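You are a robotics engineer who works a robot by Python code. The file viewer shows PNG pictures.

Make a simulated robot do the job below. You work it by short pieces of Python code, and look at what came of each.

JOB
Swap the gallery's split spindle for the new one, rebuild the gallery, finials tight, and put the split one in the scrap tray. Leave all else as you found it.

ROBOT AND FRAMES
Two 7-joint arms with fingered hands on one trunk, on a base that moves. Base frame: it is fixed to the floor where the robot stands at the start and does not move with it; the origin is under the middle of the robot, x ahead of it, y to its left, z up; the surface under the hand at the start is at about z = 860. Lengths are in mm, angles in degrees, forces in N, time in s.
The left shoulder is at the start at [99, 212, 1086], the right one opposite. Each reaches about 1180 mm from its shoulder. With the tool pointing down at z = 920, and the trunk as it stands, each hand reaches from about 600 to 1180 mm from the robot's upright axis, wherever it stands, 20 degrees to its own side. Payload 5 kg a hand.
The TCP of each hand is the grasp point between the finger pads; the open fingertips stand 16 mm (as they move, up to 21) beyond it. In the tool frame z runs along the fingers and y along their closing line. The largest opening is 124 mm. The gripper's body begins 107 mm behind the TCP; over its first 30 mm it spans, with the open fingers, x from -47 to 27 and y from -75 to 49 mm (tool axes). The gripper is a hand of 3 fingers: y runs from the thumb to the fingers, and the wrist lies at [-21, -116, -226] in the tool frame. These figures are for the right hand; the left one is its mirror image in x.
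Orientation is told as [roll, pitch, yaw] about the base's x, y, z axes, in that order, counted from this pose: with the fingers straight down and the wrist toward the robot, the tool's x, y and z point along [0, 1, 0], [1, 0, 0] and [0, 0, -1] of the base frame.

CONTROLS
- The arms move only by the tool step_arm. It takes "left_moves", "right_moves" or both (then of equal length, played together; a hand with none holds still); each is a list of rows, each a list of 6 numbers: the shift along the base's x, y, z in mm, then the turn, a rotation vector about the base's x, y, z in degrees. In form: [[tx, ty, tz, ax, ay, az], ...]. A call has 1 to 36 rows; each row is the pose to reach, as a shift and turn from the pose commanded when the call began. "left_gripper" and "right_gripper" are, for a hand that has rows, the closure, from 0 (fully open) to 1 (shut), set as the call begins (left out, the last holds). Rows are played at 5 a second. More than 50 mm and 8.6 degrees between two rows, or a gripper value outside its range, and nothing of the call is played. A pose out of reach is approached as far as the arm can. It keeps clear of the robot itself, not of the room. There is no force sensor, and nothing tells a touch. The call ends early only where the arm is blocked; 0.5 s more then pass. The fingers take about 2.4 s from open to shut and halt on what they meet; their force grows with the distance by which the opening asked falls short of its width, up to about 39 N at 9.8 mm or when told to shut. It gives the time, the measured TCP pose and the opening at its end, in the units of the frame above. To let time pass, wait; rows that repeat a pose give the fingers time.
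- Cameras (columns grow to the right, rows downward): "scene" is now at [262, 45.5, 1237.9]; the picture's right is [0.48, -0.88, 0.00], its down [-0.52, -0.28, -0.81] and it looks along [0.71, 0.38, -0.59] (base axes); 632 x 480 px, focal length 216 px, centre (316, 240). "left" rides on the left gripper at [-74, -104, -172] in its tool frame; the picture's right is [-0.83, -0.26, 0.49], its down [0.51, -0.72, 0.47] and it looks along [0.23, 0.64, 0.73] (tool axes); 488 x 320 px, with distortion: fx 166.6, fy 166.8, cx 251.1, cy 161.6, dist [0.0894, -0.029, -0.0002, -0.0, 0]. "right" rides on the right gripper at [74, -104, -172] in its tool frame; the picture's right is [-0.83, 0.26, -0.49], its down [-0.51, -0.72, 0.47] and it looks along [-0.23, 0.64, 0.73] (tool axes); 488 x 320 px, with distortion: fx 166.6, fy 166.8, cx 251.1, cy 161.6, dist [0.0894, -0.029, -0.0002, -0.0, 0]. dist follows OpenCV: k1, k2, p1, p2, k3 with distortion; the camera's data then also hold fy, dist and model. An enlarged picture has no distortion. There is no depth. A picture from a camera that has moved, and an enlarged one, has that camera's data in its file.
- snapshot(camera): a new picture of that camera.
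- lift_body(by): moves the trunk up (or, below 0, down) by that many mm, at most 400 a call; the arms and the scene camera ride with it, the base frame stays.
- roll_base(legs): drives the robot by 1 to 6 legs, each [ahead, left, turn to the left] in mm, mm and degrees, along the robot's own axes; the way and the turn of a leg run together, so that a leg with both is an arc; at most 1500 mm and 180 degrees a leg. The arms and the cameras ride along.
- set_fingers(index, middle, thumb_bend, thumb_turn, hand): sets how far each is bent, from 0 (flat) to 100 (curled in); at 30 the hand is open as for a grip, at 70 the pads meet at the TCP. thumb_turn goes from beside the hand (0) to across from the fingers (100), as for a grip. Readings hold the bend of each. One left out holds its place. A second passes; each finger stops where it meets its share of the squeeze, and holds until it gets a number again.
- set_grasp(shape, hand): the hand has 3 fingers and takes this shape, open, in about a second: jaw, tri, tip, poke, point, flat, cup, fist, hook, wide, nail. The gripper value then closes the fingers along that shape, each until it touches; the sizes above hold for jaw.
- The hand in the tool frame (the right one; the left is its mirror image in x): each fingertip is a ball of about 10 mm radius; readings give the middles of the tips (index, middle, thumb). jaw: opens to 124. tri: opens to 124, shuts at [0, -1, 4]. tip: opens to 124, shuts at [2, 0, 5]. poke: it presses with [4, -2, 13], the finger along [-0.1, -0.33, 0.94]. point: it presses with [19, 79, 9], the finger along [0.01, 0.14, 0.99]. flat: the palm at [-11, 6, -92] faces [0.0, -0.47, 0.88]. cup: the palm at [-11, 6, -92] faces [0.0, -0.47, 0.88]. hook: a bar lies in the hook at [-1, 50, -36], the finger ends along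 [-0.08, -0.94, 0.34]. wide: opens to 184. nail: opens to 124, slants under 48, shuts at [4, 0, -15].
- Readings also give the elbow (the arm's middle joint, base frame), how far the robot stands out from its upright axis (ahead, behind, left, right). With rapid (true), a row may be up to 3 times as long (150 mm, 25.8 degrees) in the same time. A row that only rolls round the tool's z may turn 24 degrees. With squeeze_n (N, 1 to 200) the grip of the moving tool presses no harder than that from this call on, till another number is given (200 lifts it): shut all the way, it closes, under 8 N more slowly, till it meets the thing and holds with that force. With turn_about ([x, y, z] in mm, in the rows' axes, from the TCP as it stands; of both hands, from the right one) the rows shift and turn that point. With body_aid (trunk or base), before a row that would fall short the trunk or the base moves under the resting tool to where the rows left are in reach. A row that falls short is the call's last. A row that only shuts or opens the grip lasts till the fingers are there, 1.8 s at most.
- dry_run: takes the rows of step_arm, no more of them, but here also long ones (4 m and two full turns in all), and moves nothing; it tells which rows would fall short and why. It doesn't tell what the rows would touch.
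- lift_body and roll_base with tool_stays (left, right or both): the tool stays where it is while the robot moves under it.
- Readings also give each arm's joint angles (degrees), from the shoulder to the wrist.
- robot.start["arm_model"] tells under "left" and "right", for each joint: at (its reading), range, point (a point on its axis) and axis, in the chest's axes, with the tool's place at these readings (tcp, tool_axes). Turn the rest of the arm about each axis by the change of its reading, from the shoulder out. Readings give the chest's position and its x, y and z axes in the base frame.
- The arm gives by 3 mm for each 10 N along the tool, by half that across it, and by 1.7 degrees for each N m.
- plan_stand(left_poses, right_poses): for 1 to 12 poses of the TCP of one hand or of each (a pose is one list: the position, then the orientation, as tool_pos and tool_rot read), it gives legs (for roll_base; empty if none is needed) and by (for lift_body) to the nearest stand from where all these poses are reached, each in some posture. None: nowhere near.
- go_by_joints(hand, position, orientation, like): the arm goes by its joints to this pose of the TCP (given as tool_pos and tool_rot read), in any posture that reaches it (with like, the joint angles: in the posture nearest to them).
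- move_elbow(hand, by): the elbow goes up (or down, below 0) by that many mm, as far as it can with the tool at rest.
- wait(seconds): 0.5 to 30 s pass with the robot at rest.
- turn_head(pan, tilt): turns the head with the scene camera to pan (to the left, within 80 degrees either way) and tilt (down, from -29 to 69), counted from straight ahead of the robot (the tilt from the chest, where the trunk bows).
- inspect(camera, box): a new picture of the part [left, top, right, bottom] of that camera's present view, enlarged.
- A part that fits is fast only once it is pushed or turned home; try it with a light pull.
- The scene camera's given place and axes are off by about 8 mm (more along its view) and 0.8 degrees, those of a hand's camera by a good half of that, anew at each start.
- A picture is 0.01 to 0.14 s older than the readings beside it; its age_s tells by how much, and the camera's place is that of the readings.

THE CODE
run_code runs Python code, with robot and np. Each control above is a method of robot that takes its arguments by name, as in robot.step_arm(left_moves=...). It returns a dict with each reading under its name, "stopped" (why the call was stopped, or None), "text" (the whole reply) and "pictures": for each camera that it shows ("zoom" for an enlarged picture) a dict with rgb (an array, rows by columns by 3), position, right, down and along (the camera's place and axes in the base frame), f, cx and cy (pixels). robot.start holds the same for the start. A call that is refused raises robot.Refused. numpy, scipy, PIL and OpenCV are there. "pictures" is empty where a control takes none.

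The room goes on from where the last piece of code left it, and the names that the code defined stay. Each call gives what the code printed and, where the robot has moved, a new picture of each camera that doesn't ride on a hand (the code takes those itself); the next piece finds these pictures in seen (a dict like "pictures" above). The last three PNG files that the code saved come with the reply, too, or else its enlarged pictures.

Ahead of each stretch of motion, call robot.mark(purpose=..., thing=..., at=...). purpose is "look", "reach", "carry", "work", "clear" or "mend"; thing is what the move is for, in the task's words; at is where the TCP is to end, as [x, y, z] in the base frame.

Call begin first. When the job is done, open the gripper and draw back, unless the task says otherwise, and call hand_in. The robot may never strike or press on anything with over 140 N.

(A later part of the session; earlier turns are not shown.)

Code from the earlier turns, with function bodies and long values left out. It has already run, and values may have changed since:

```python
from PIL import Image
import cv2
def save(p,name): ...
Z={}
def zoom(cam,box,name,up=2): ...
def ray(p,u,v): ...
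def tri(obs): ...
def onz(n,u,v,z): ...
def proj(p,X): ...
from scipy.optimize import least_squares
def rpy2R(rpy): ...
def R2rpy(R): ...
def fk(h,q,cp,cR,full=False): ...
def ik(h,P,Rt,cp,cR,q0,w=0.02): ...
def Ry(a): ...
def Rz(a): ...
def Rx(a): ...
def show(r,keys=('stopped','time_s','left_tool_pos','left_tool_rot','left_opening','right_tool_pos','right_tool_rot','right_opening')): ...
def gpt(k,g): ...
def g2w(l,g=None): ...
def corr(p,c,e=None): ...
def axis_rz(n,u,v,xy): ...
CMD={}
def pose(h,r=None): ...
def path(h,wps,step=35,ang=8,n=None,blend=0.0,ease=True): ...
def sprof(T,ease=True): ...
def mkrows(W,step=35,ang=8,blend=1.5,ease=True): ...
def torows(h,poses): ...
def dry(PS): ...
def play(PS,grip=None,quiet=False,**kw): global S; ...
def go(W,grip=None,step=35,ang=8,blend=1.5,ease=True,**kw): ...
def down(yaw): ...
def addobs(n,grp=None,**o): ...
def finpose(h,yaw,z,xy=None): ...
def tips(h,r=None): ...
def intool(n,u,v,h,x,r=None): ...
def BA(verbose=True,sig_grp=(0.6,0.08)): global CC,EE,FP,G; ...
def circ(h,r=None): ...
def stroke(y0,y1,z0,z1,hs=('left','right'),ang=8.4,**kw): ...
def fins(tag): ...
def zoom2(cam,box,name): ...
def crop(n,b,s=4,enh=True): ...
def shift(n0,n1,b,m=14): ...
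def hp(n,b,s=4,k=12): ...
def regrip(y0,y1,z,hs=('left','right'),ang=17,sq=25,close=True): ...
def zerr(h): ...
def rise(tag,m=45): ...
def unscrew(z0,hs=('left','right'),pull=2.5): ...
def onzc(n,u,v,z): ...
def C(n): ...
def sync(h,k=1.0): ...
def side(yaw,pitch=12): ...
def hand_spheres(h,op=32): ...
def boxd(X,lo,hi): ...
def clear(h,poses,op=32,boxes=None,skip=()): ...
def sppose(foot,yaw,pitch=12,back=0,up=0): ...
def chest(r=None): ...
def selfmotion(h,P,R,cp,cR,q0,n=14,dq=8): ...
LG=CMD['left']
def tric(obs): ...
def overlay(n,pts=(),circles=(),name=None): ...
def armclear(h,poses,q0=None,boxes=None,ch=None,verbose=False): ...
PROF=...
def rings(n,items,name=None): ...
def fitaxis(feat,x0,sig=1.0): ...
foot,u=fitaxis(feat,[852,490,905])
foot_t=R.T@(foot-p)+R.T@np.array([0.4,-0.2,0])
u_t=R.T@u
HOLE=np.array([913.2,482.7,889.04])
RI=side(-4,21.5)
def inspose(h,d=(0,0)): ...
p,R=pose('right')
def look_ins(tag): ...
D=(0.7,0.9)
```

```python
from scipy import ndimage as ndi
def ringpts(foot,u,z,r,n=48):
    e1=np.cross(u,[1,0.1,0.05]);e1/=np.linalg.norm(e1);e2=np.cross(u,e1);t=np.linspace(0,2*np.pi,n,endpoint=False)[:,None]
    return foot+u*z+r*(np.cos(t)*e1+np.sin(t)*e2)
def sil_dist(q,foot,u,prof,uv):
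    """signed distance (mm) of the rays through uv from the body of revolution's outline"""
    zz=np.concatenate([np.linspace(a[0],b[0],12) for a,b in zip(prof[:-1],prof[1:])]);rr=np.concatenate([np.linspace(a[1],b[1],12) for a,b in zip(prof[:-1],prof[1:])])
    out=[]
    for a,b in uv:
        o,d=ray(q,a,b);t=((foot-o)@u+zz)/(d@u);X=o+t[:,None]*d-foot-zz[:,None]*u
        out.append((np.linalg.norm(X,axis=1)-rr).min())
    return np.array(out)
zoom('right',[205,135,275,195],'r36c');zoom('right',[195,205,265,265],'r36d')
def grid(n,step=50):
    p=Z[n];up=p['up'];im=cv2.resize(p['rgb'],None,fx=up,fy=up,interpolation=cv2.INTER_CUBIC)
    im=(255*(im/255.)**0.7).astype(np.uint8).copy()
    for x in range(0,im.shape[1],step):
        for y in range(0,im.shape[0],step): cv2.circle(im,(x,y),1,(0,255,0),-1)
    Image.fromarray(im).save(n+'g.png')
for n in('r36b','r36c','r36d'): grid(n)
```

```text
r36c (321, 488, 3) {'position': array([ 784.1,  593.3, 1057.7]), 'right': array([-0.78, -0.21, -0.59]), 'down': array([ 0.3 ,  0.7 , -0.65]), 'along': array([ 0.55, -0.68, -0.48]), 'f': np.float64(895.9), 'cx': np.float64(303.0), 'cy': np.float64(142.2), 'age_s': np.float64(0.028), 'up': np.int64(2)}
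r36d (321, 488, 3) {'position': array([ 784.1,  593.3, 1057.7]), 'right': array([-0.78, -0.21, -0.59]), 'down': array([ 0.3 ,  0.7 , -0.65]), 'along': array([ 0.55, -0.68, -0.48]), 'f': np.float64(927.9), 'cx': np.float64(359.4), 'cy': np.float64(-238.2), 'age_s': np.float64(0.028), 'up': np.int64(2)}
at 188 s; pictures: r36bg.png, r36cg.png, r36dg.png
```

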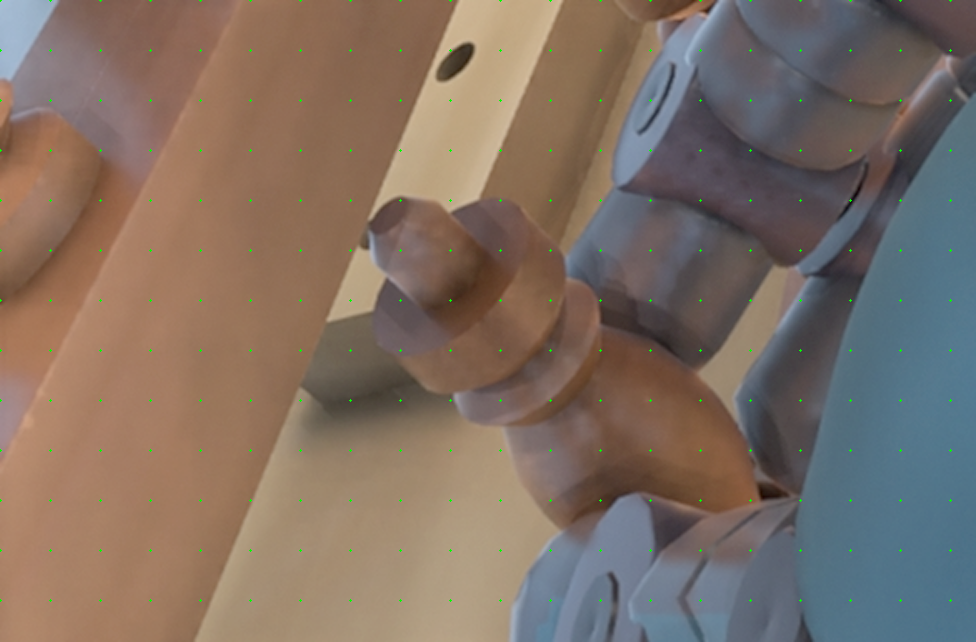

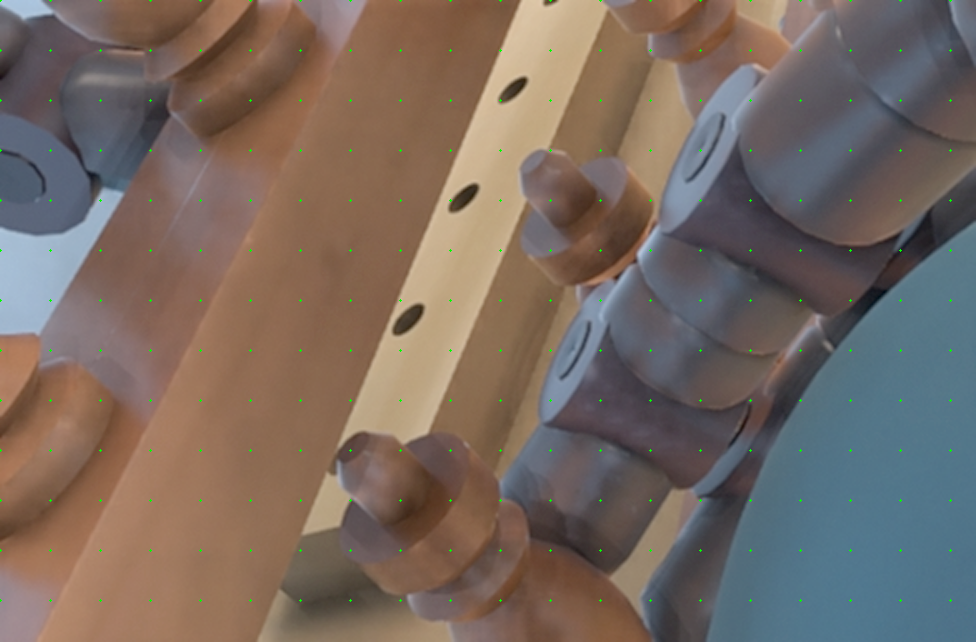

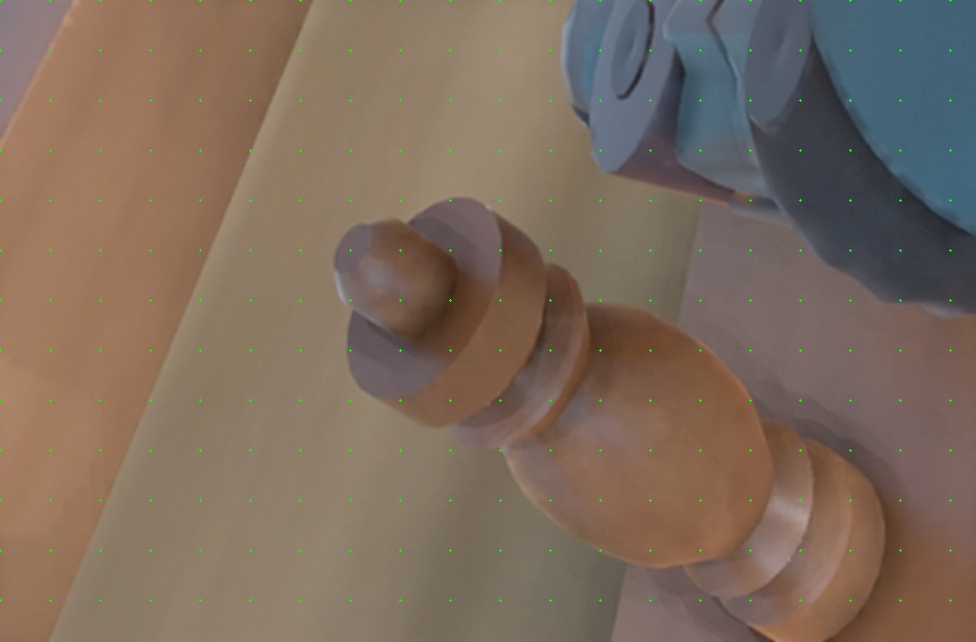

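```python
UP=np.array([0,0,1.])
def belly(zc,k): return [(z,10-k*(z-zc)**2) for z in np.linspace(15,46,12)]
def fit36():
    def f(x):
        foot=x[:3];u=np.r_[x[3:5],1.];u/=np.linalg.norm(u);dr=x[5:8];ds=x[8:11];zc,k,zt=x[11:14];res=[]
        def Q(n):
            q=C(n);q['position']=q['position']+(dr if n[0]=='r' else ds);return q
        def pt(n,X,uv,s=0.2):
            q=Q(n);kk=q['f']*q['up']/((X-q['position'])@q['along']);res.extend((proj(q,X)-uv)/kk/s)
        NL,NC=g2w([0,112,G['hb']]),g2w([0,0,G['hb']])
        pt('r36b',foot+u*zt,(389,217));pt('r36b',foot+u*60,(450.5,277))
        pt('r36c',NC+UP*zt,(533,163));pt('r36c',NC+UP*60,(575,207.5))
        pt('r36d',NL+UP*zt,(354,249));pt('r36d',NL+UP*60,(424,298.5))
        pt('s36b',NL+UP*60,(126,429));pt('s36b',NC+UP*60,(1112.5,422));pt('s36b',foot+u*60,(615,353))
        b=belly(zc,k)
        res.extend(sil_dist(Q('r36b'),foot,u,b,[(510,445),(520,480),(555,525),(640,337),(700,377),(740,432),(758,490)])/0.15)
        res.extend(sil_dist(Q('r36d'),NL,UP,b,[(508,450),(530,502),(580,542),(650,567),(600,304),(660,317),(720,360),(760,420),(773,470)])/0.15)
        res.extend(sil_dist(Q('s36b'),NC,UP,b,[(1046,610),(1221,620),(1060,680),(1205,690),(1140,742),(1055,560),(1205,560)])/0.2)
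        res.extend(sil_dist(Q('s36b'),foot,u,b,[(560,525),(736,575),(585,612),(655,661),(725,622)])/0.25)
        return np.r_[res,dr/2,ds/2]
    s=least_squares(f,np.r_[913,482,900,0,0,np.zeros(6),31,0.015,69.6],loss='soft_l1');x=s.x
    sd=np.sqrt(np.diag(np.linalg.inv(s.jac.T@s.jac)))
    u=np.r_[x[3:5],1.];u/=np.linalg.norm(u)
    print(x,sd,np.sqrt((s.fun**2).mean()));print('tilt',np.degrees(x[3:5]),'tip',x[:3]-u*10,'hole',g2w([0,56,G['hb']]));print(s.fun);return x[:3],u
foot,u=fit36()
```

```text
[919.56 482.36 898.32  -0.06   0.     2.1    1.26  -0.62  -0.16  -0.2    0.45  30.12   0.02  69.11] [0.32 0.31 0.26 0.01 0.01 0.38 0.24 0.35 0.89 0.2  0.79 0.26 0.   0.23] 1.1804795456919235
tilt [-3.44  0.26] tip [920.15 482.32 888.34] hole [913.46 482.77 889.04]
[ 0.43 -0.17  0.39 -0.08 -0.22 -1.61 -0.47 -0.71  0.38  1.    0.99 -0.24  0.06  0.61  0.    0.32 -0.56 -1.4  -0.67  2.6   1.13  1.13  0.82  0.32 -0.75 -1.92
  3.93  2.17  2.05  1.03  2.02  1.24  1.4  -0.08  0.03  0.85  1.53 -0.08 -1.68 -0.82 -0.68  0.48 -0.15  1.56 -0.3   2.13  1.05  0.63 -0.31 -0.08 -0.1   0.22]
at 188 s; pictures: none, as the robot has not moved
```

```python
robot.mark(purpose='mend',thing='new spindle onto its hole',at=[903,481,930])
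p,R=pose('right');foot_t=R.T@(foot-p);u_t=R.T@u;print(foot_t,u_t)
sync('right',0.7)
HOLE=np.array([913.4,482.75,889.04])
RI=side(-4,24);print(RI@u_t)
c=CMD['right'];e=inspose(12.3)
r=play({'right':[(c[0]+[0,0,1.5],c[1]),(c[0]+[-0.5,0,3],c[1]),((c[0]+e[0])/2+[0,0,1.5],side(-4,23)),e]})
p,R=pose('right');print('foot',p+R@foot_t)
zoom('scene',[262,236,286,254],'s37b');zoom('right',[205,160,265,210],'r37b');zoom('right',[195,205,265,265],'r37d');zoom('right',[205,135,275,195],'r37c')
for n in('s37b','r37b','r37d'): grid(n)
```

```text
[-23.3   -2.88  19.85] [ 0.91  0.   -0.42]
[-0.02 -0.    1.  ]
t189.4 right [903.7 480.2 931.4] [65.7, 0.0, -94.0] err [-0.86 -0.28  0.7 ] [0.02 0.3  0.  ] open 15.0 [[8.0, 14.1, 4.9], [-14.7, 12.4, 5.4], [-1.1, -19.2, 3.0]] q [69.8, -5.9, -73.2, 74.7, -27.4, -115.5, 167.9]
foot [912.39 482.48 902.  ]
s37b (480, 632, 3) {'position': array([ 324.2,  328.2, 1457.6]), 'right': array([-0., -1.,  0.]), 'down': array([-0.64,  0.  , -0.77]), 'along': array([ 0.77, -0.  , -0.64]), 'f': np.float64(3463.0), 'cx': np.float64(988.0), 'cy': np.float64(160.0), 'age_s': np.float64(0.045), 'up': np.int64(2)}
r37b (321, 488, 3) {'position': array([ 785.2,  592.8, 1067.2]), 'right': array([-0.81, -0.21, -0.56]), 'down': array([ 0.27,  0.7 , -0.66]), 'along': array([ 0.53, -0.68, -0.51]), 'f': np.float64(1080.4), 'cx': np.float64(347.2), 'cy': np.float64(10.1), 'age_s': np.float64(0.013), 'up': np.int64(2)}
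r37d (321, 488, 3) {'position': array([ 785.2,  592.8, 1067.2]), 'right': array([-0.81, -0.21, -0.56]), 'down': array([ 0.27,  0.7 , -0.66]), 'along': array([ 0.53, -0.68, -0.51]), 'f': np.float64(927.9), 'cx': np.float64(359.4), 'cy': np.float64(-238.2), 'age_s': np.float64(0.013), 'up': np.int64(2)}
r37c (321, 488, 3) {'position': array([ 785.2,  592.8, 1067.2]), 'right': array([-0.81, -0.21, -0.56]), 'down': array([ 0.27,  0.7 , -0.66]), 'along': array([ 0.53, -0.68, -0.51]), 'f': np.float64(895.9), 'cx': np.float64(303.0), 'cy': np.float64(142.2), 'age_s': np.float64(0.013), 'up': np.int64(2)}
at 189 s; pictures: scene, s37bg.png, r37bg.png, r37dg.png
```

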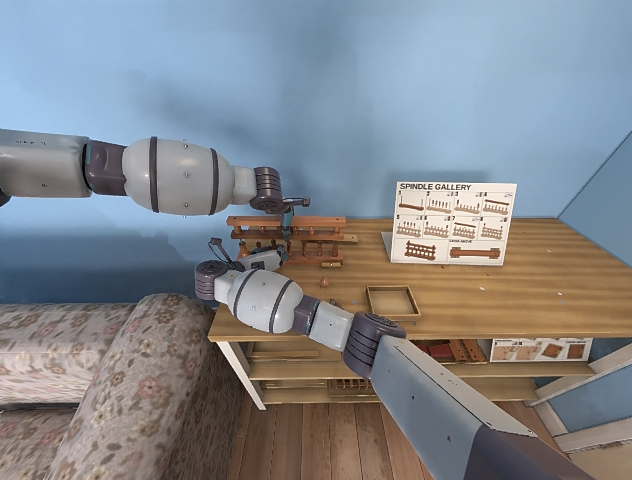

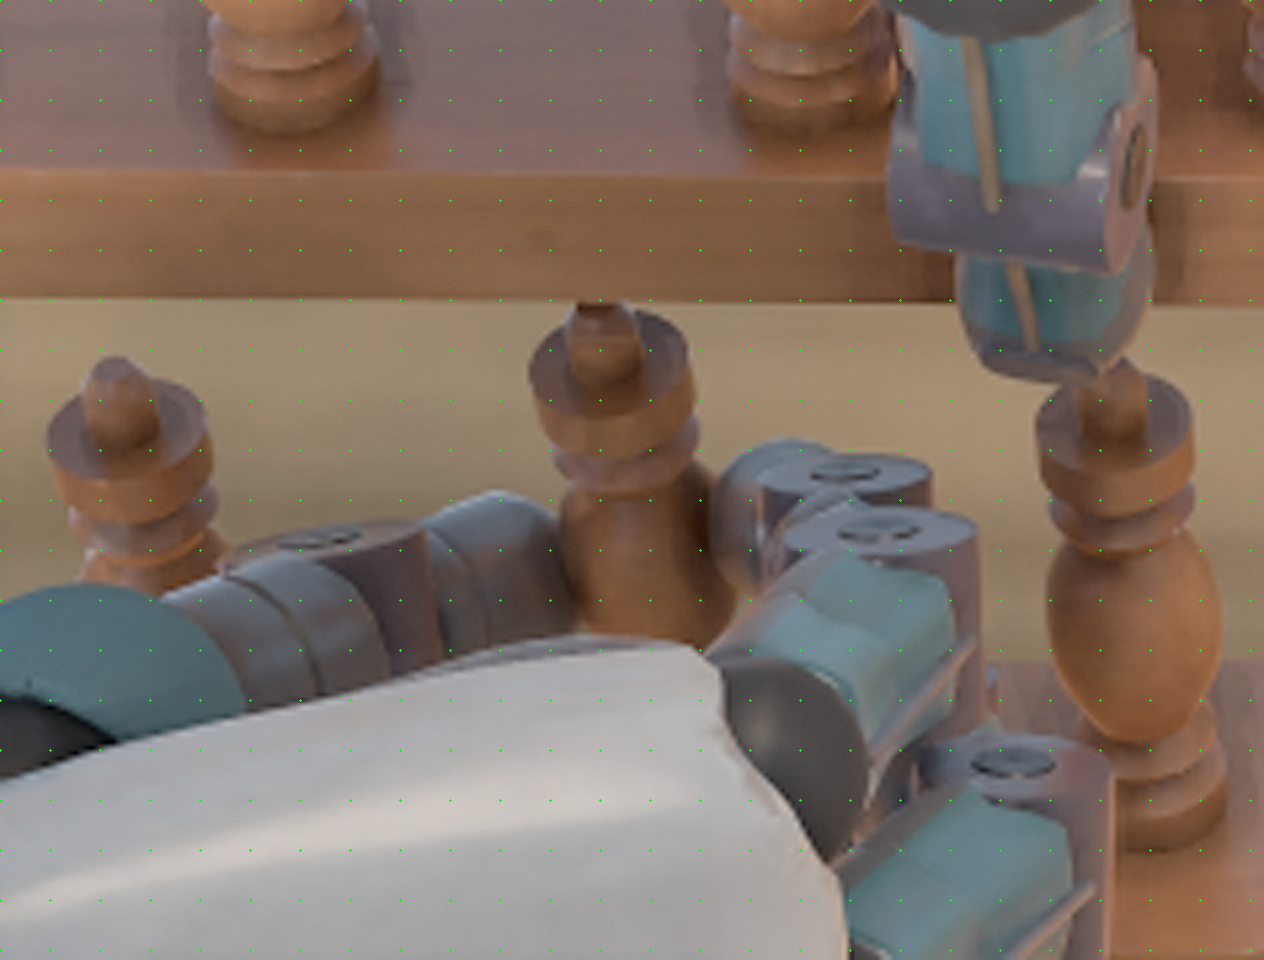

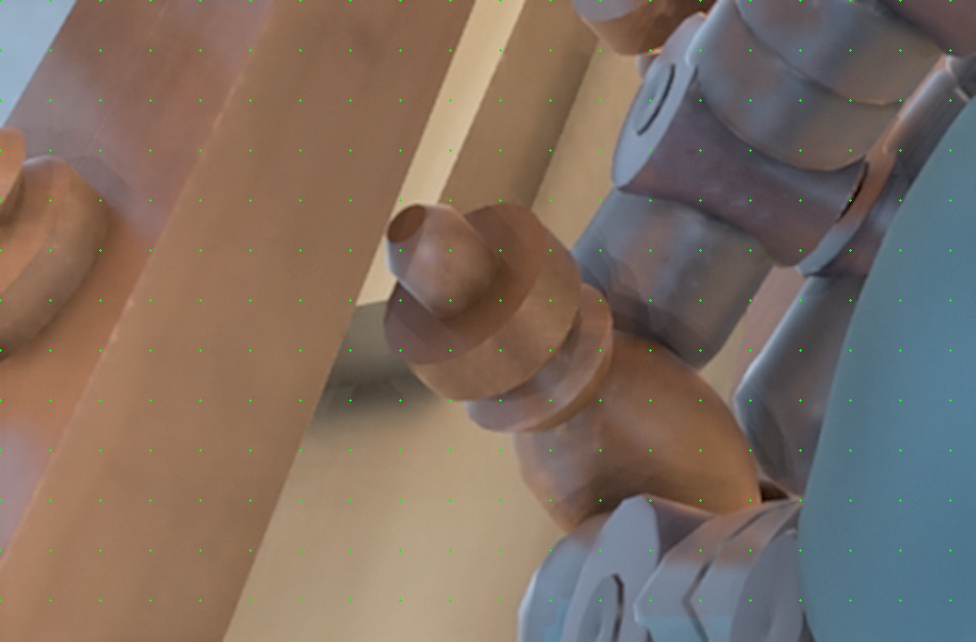

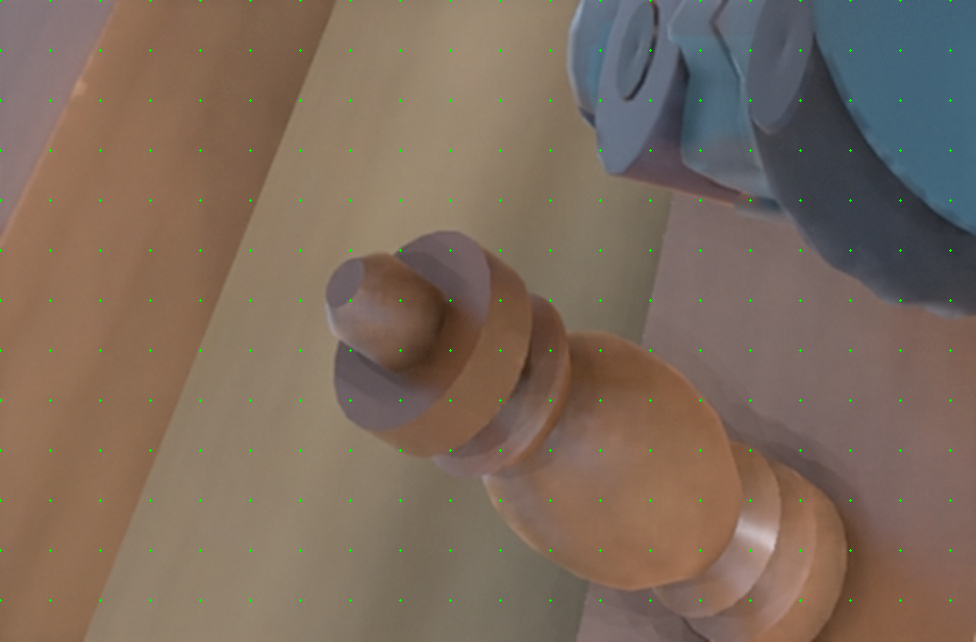

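```python
def fitsp(F):
    NL,NC=g2w([0,112,G['hb']]),g2w([0,0,G['hb']])
    def f(x):
        foot=x[:3];u=np.r_[x[3:5],1.];u/=np.linalg.norm(u);dr=x[5:8];ds=x[8:11];zc,k,zt=x[11:14];res=[]
        B={'H':(foot,u),'L':(NL,UP),'C':(NC,UP)}
        for n,w,kind,uv in F:
            q=C(n);q['position']=q['position']+(dr if n[0]=='r' else ds);f0,u0=B[w]
            if kind=='belly': res.extend(sil_dist(q,f0,u0,belly(zc,k),uv)/0.2)
            else:
                X=f0+u0*(zt if kind=='tip' else 60);kk=q['f']*q['up']/((X-q['position'])@q['along']);res.extend((proj(q,X)-uv)/kk/0.15)
        return np.r_[res,(dr-[2.1,1.26,-0.6])/0.7,(ds-[-.16,-.2,.45])/0.7,(zc-30.1)/0.3,(zt-69.1)/0.3]
    s=least_squares(f,np.r_[913,482,900,0,0,2.1,1.26,-0.6,0,0,0,30,0.016,69.1],loss='soft_l1');x=s.x
    sd=np.sqrt(np.diag(np.linalg.inv(s.jac.T@s.jac)));u=np.r_[x[3:5],1.];u/=np.linalg.norm(u)
    print(x,sd[:5],'rms',np.sqrt((s.fun**2).mean()));print('tilt',np.degrees(x[3:5]),np.degrees(sd[3:5]),'tip',x[:3]-u*9.2,'hole',g2w([0,56,G['hb']]));return x[:3],u
F=[('r37b','H','tip',(406,225)),('r37b','H','col',(462.5,284)),('r37b','H','belly',[(517,450),(530,485),(562,528),(640,337),(700,378),(742,432),(760,490)]),
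('r37d','L','tip',(346,281)),('r37d','L','col',(412.5,330.5)),('r37d','L','belly',[(486,482),(510,530),(560,570),(625,589),(590,332),(640,346),(700,395),(732,450),(742,500)]),
('s37b','L','col',(127,428.5)),('s37b','C','col',(1114,422)),('s37b','H','col',(609,364)),('s37b','H','belly',[(559,535),(735,590),(582,625),(712,478)]),
('s37b','C','belly',[(1046,610),(1221,620),(1060,680),(1205,690),(1140,742),(1055,560),(1205,560)])]
foot,u=fitsp(F)
```

```text
[914.18 481.25 900.3   -0.05   0.02   2.26  -0.58  -1.2   -0.32  -0.25   0.33  30.16   0.02  69.02] [0.36 0.26 0.28 0.01 0.01] rms 1.0035668637107764
tilt [-2.94  0.98] [0.37 0.31] tip [914.65 481.09 891.11] hole [913.46 482.77 889.04]
at 189 s; pictures: none, as the robot has not moved
```

```python
p,R=pose('right');foot_t=R.T@(foot-p);u_t=R.T@u;tip_t=foot_t-9.2*u_t
sync('right',1.0)
RI=Rx(0.6)@side(-4,26.3);print(RI@u_t)
HOLE=np.array([913.0,482.8,889.04])
def tippose(h): return (HOLE+[0,0,h]-RI@tip_t,RI)
r=play({'right':[tippose(h) for h in(2.2,1.2,-0.5,-2.5,-4.5)]})
p,R=pose('right');print('tip',p+R@tip_t)
zoom('scene',[262,236,286,254],'s38b');zoom('right',[205,160,265,210],'r38b');zoom('right',[195,205,265,265],'r38d')
for n in('s38b','r38b','r38d'): grid(n)
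```

```text
[-0.02  0.    1.  ]
t190.8 right [904.4 482.8 925.7] [63.7, 0.3, -93.8] err [0.94 1.42 0.53] [-0.3  -0.02  0.2 ] open 15.2 [[8.3, 14.8, 4.8], [-14.7, 12.4, 5.4], [-0.1, -19.1, 3.6]] q [68.9, -6.5, -71.3, 74.4, -27.6, -115.0, 166.2]
tip [913.95 484.04 885.06]
s38b (480, 632, 3) {'position': array([ 324.3,  328.2, 1457.4]), 'right': array([-0., -1.,  0.]), 'down': array([-0.64,  0.  , -0.77]), 'along': array([ 0.77, -0.  , -0.64]), 'f': np.float64(3463.0), 'cx': np.float64(988.0), 'cy': np.float64(160.0), 'age_s': np.float64(0.03), 'up': np.int64(2)}
r38b (321, 488, 3) {'position': array([ 789.3,  592.4, 1066.6]), 'right': array([-0.82, -0.2 , -0.53]), 'down': array([ 0.25,  0.71, -0.66]), 'along': array([ 0.51, -0.67, -0.54]), 'f': np.float64(1080.4), 'cx': np.float64(347.2), 'cy': np.float64(10.1), 'age_s': np.float64(0.031), 'up': np.int64(2)}
r38d (321, 488, 3) {'position': array([ 789.3,  592.4, 1066.6]), 'right': array([-0.82, -0.2 , -0.53]), 'down': array([ 0.25,  0.71, -0.66]), 'along': array([ 0.51, -0.67, -0.54]), 'f': np.float64(927.9), 'cx': np.float64(359.4), 'cy': np.float64(-238.2), 'age_s': np.float64(0.031), 'up': np.int64(2)}
at 191 s; pictures: scene, s38bg.png, r38bg.png, r38dg.png
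```

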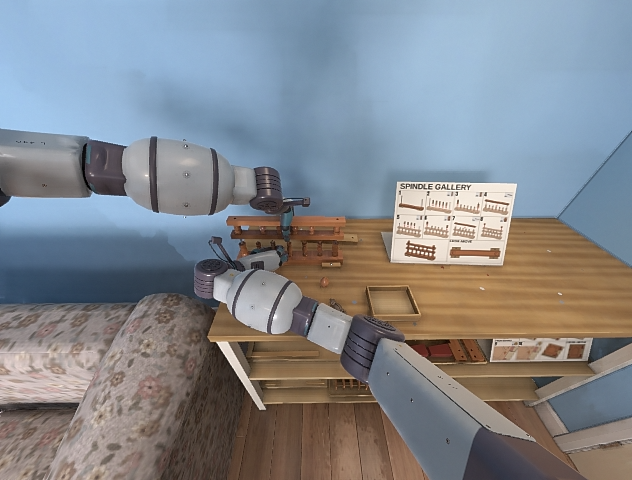

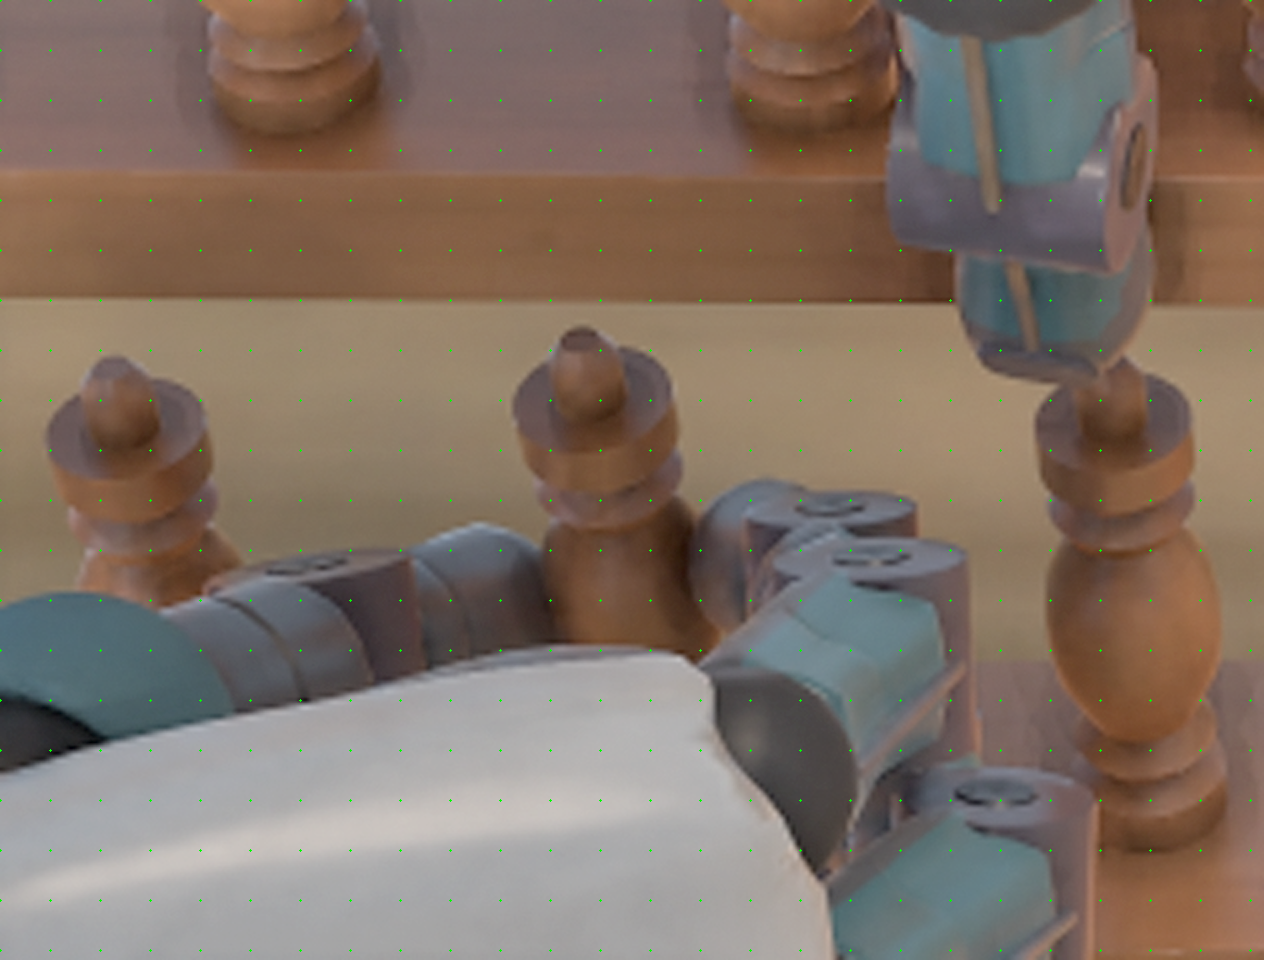

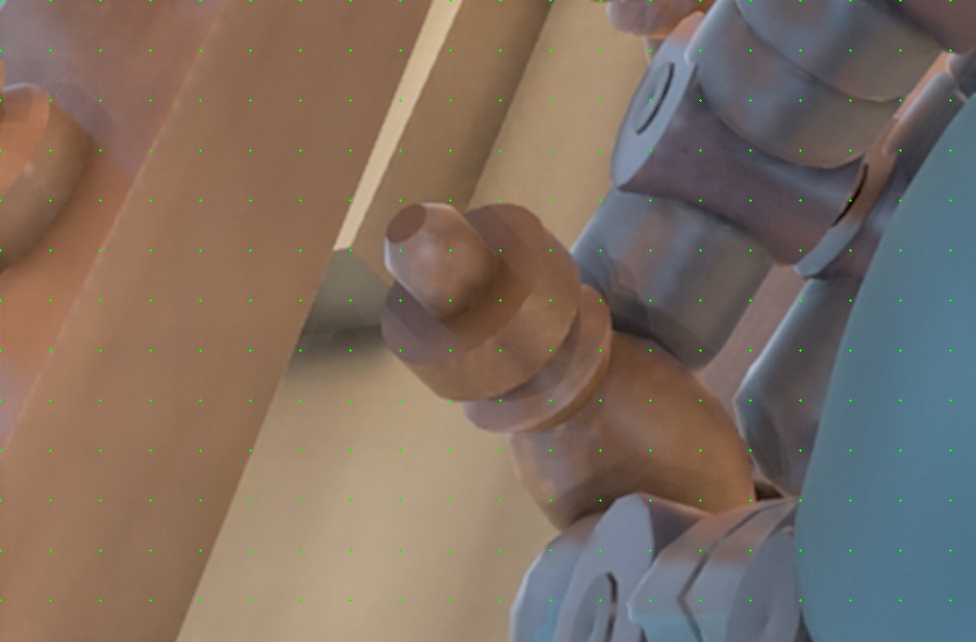

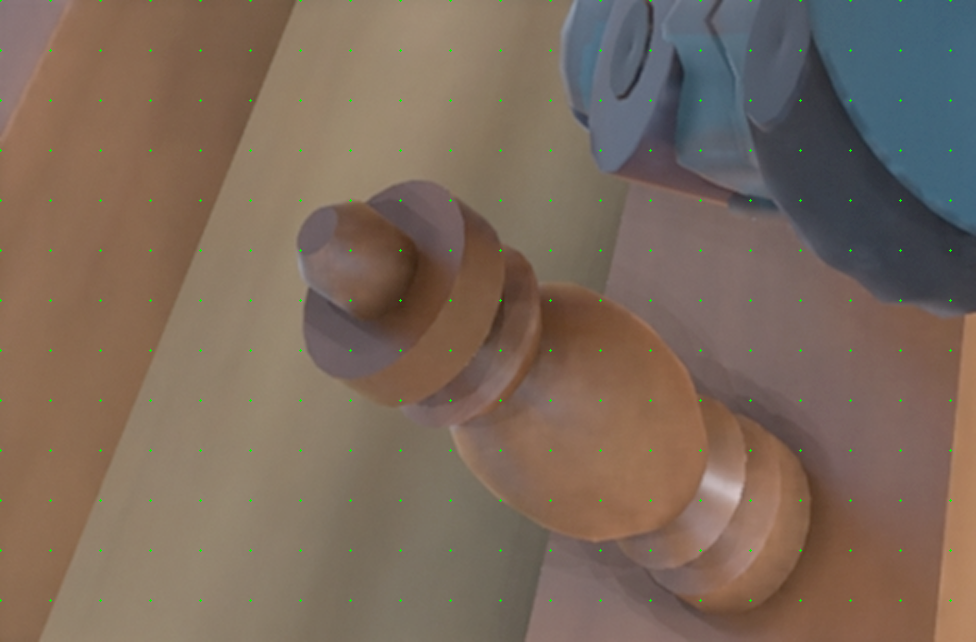

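```python
robot.mark(purpose='carry',thing='new spindle',at=[904,480,920])
c=CMD['right']
r=play({'right':[(c[0]+d,c[1]) for d in([0,-0.8,-1.5],[0,-1.5,-3.5],[0,-1.8,-5],[0,-1.8,-6])]})
zoom('scene',[262,236,286,254],'s39b');zoom('right',[205,160,265,210],'r39b')
```

```text
t191.8 right [905.4 480.2 918. ] [63.8, 0.4, -93.9] err [ 1.94  0.62 -1.17] [-0.21 -0.13  0.1 ] open 15.2 [[8.3, 14.8, 4.8], [-15.2, 12.4, 4.4], [-0.8, -19.4, 2.4]] q [69.7, -5.9, -72.9, 74.3, -25.6, -115.2, 167.9]
s39b (480, 632, 3) {'position': array([ 324.8,  328.2, 1456.6]), 'right': array([-0., -1.,  0.]), 'down': array([-0.64,  0.  , -0.77]), 'along': array([ 0.77, -0.  , -0.64]), 'f': np.float64(3463.0), 'cx': np.float64(988.0), 'cy': np.float64(160.0), 'age_s': np.float64(0.038), 'up': np.int64(2)}
r39b (321, 488, 3) {'position': array([ 790.4,  590.8, 1061.4]), 'right': array([-0.82, -0.2 , -0.53]), 'down': array([ 0.25,  0.71, -0.66]), 'along': array([ 0.51, -0.67, -0.53]), 'f': np.float64(1080.4), 'cx': np.float64(347.2), 'cy': np.float64(10.1), 'age_s': np.float64(0.039), 'up': np.int64(2)}
at 192 s; pictures: scene, s39b.png, r39b.png
```

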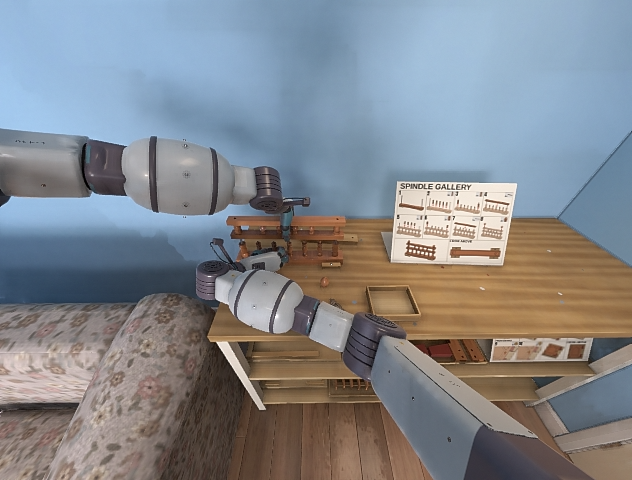

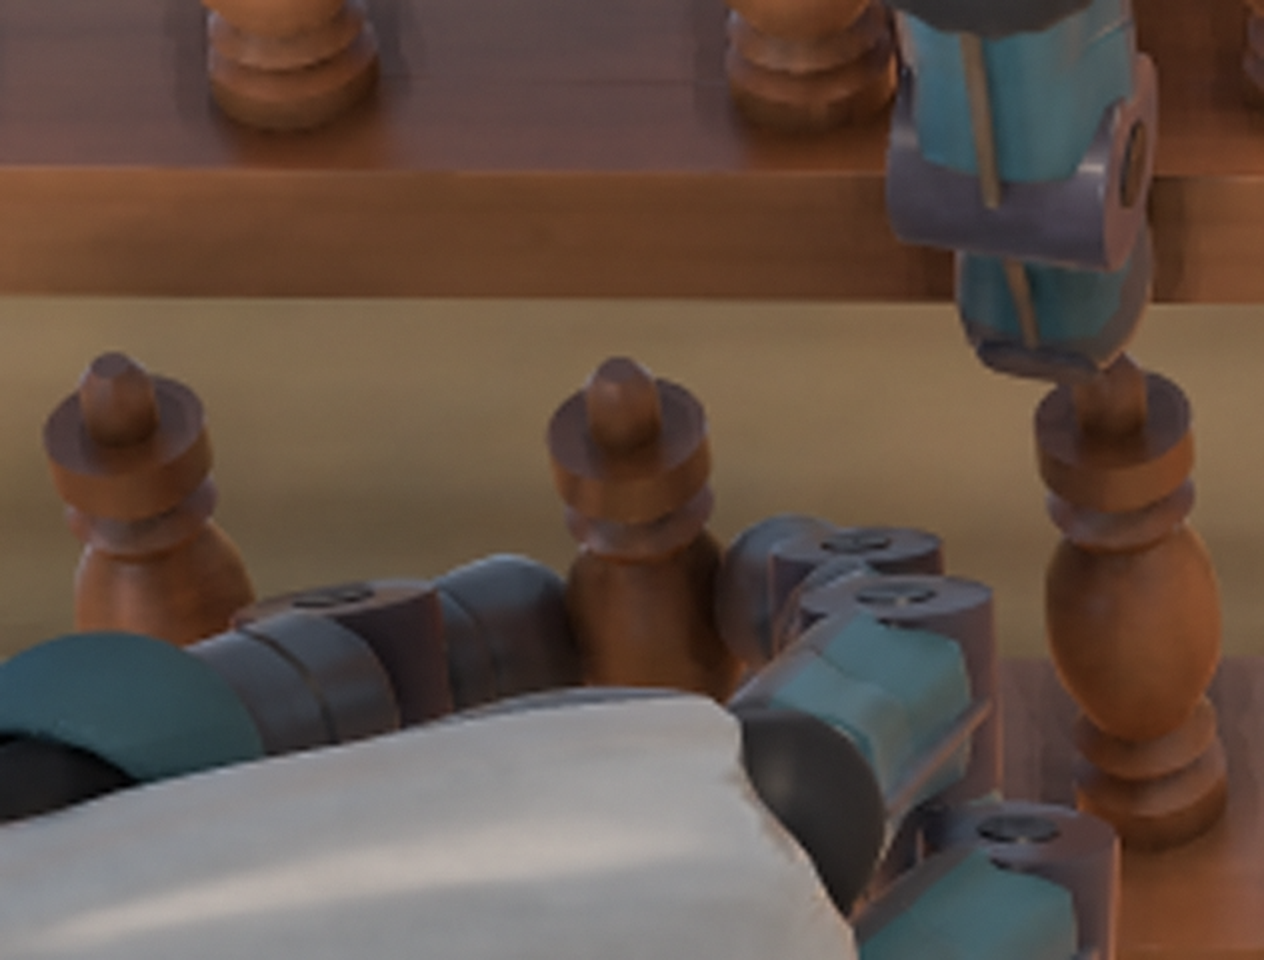

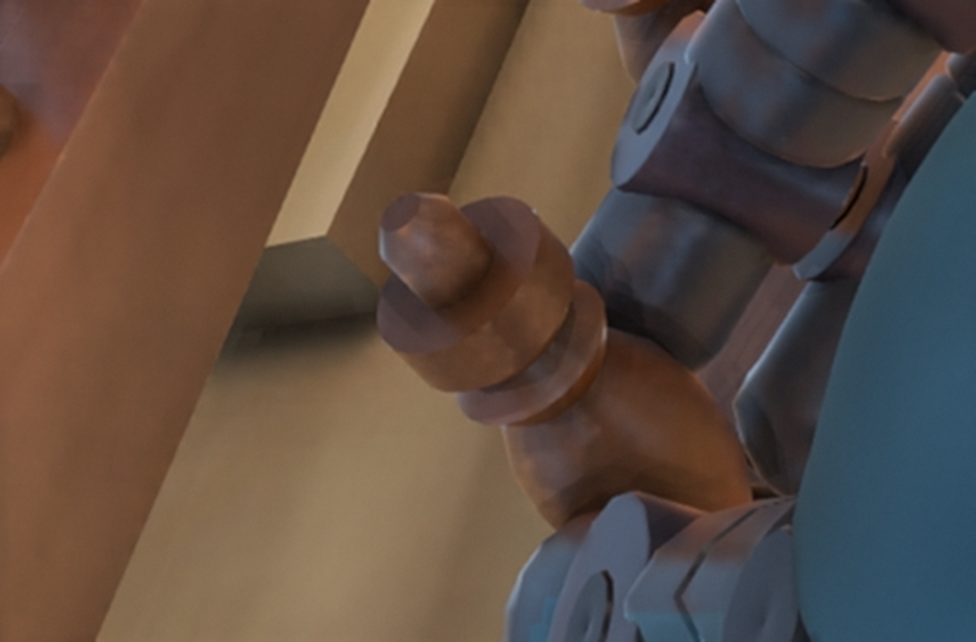

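```python
robot.mark(purpose='clear',thing='new spindle',at=[825,487,945])
c=CMD['right'];f=Rz(-4)@[1,0,0]
r=play({'right':[c]},grip=dict(right=0.76))
r=play({'right':[(c[0]-f*b+[0,0,dz],c[1]) for b,dz in((5,1),(16,3),(35,8),(58,16),(75,24))]})
zoom('scene',[225,195,355,285],'s40');zoom('right',[60,90,330,290],'r40')
```

```text
t193.2 right [904.3 479.9 919.3] [63.8, 0.4, -94.0] err [0.84 0.32 0.13] [-0.21 -0.13 -0.  ] open 31.1 [[9.1, 23.9, 4.0], [-14.9, 24.3, 3.2], [-0.3, -25.7, 3.1]] q [69.7, -5.9, -72.9, 74.3, -25.6, -115.2, 167.8]
t194.7 right [829.9 484.6 943.1] [63.4, 0.4, -93.9] err [ 1.26 -0.22 -0.07] [-0.18  0.27  0.1 ] open 31.4 [[9.2, 23.9, 4.7], [-14.9, 24.3, 3.2], [-0.3, -25.7, 3.1]] q [54.4, -9.6, -60.6, 86.0, -49.8, -115.3, 151.7]
s40 (480, 632, 3) {'position': array([ 324.4,  328.2, 1457.5]), 'right': array([-0., -1.,  0.]), 'down': array([-0.64,  0.  , -0.77]), 'along': array([ 0.77, -0.  , -0.64]), 'f': np.float64(1052.2), 'cx': np.float64(442.4), 'cy': np.float64(240.0), 'age_s': np.float64(0.018), 'up': np.int64(2)}
r40 (321, 488, 3) {'position': array([ 716.4,  595.2, 1085.9]), 'right': array([-0.83, -0.2 , -0.52]), 'down': array([ 0.24,  0.71, -0.66]), 'along': array([ 0.51, -0.67, -0.54]), 'f': np.float64(277.8), 'cx': np.float64(329.0), 'cy': np.float64(116.4), 'age_s': np.float64(0.019), 'up': np.int64(2)}
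at 195 s; pictures: scene, s40.png, r40.png
```

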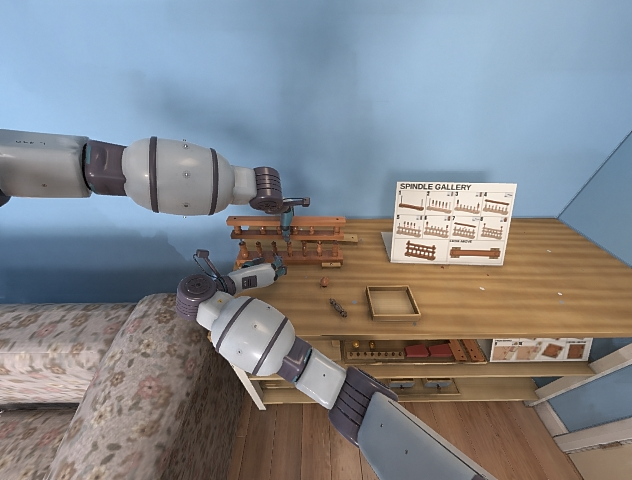

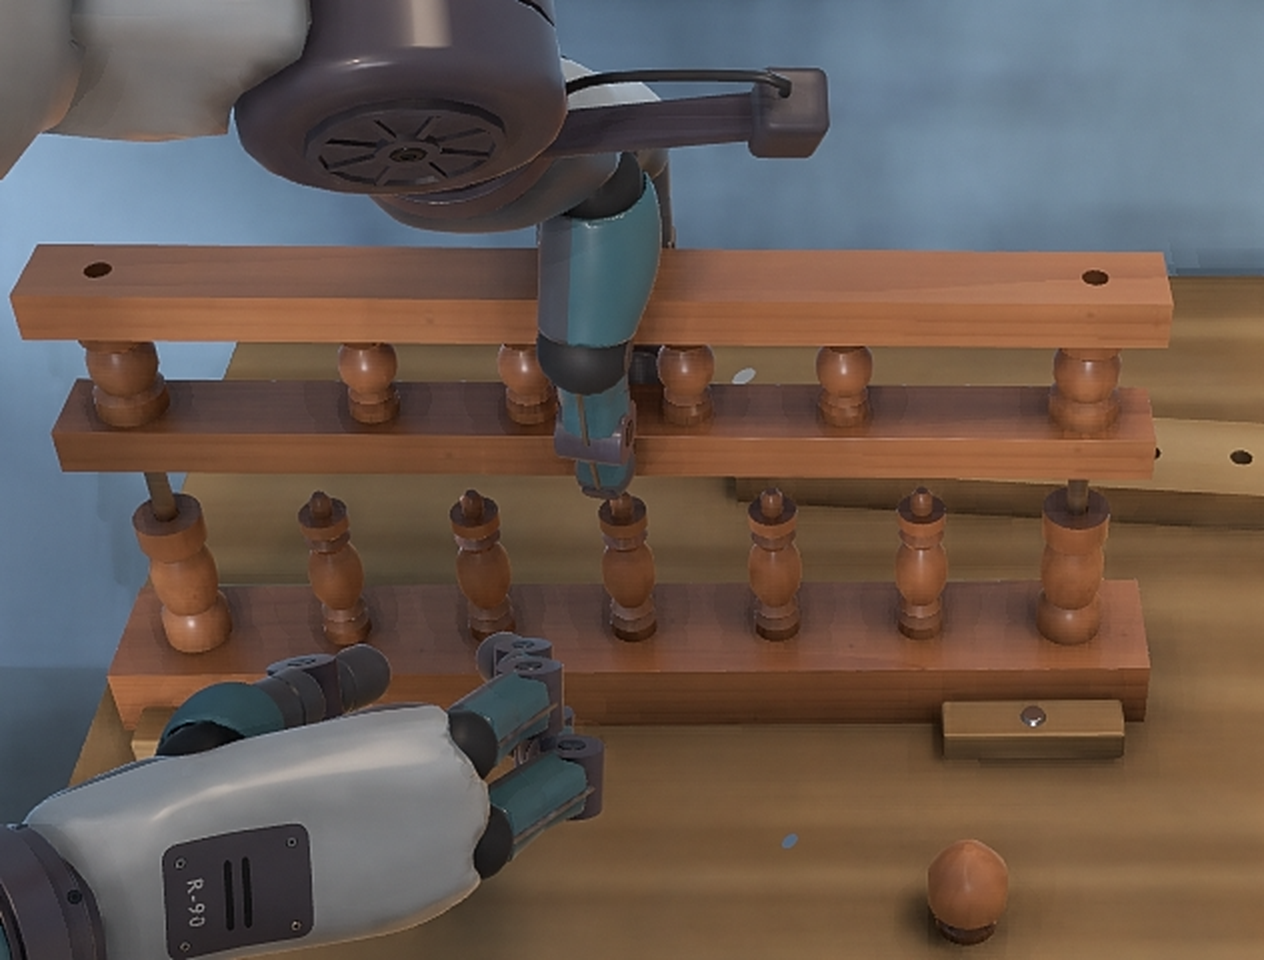

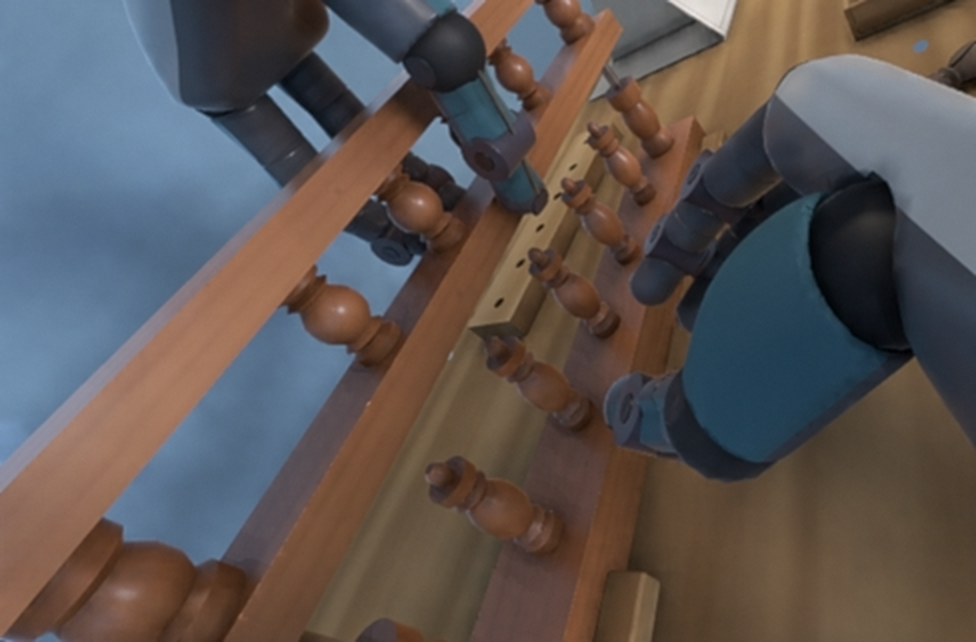

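```python
robot.mark(purpose='carry',thing='middle rail with the upper tier, down onto the spindles',at=[915,427,962])
r=play({'left':[(LG[0]+[0,0,dz],Rx(-1.0)@LG[1]) for dz in(33.5,31,28,25,22,19,17)]})
zoom('scene',[225,195,355,285],'s41');zoom('right',[60,90,330,290],'r41')
```

```text
t197.3 left [914.4 427.9 980.7] [-0.8, -0.2, 0.9] err [-0.58  1.12  1.01] [ 0.2  -0.21 -0.04] open 23.6 [[-8.5, 21.7, 6.5], [15.9, 21.4, 5.0], [0.5, -26.2, 3.8]] q [-55.9, 143.3, 62.4, 102.5, 55.8, -56.2, 83.0]
s41 (480, 632, 3) {'position': array([ 324.3,  328.2, 1457.4]), 'right': array([-0., -1.,  0.]), 'down': array([-0.64,  0.  , -0.77]), 'along': array([ 0.77, -0.  , -0.64]), 'f': np.float64(1052.2), 'cx': np.float64(442.4), 'cy': np.float64(240.0), 'age_s': np.float64(0.038), 'up': np.int64(2)}
r41 (321, 488, 3) {'position': array([ 716.3,  595.4, 1085.5]), 'right': array([-0.83, -0.2 , -0.53]), 'down': array([ 0.24,  0.71, -0.66]), 'along': array([ 0.51, -0.67, -0.54]), 'f': np.float64(277.8), 'cx': np.float64(329.0), 'cy': np.float64(116.4), 'age_s': np.float64(0.039), 'up': np.int64(2)}
at 197 s; pictures: scene, s41.png, r41.png
```

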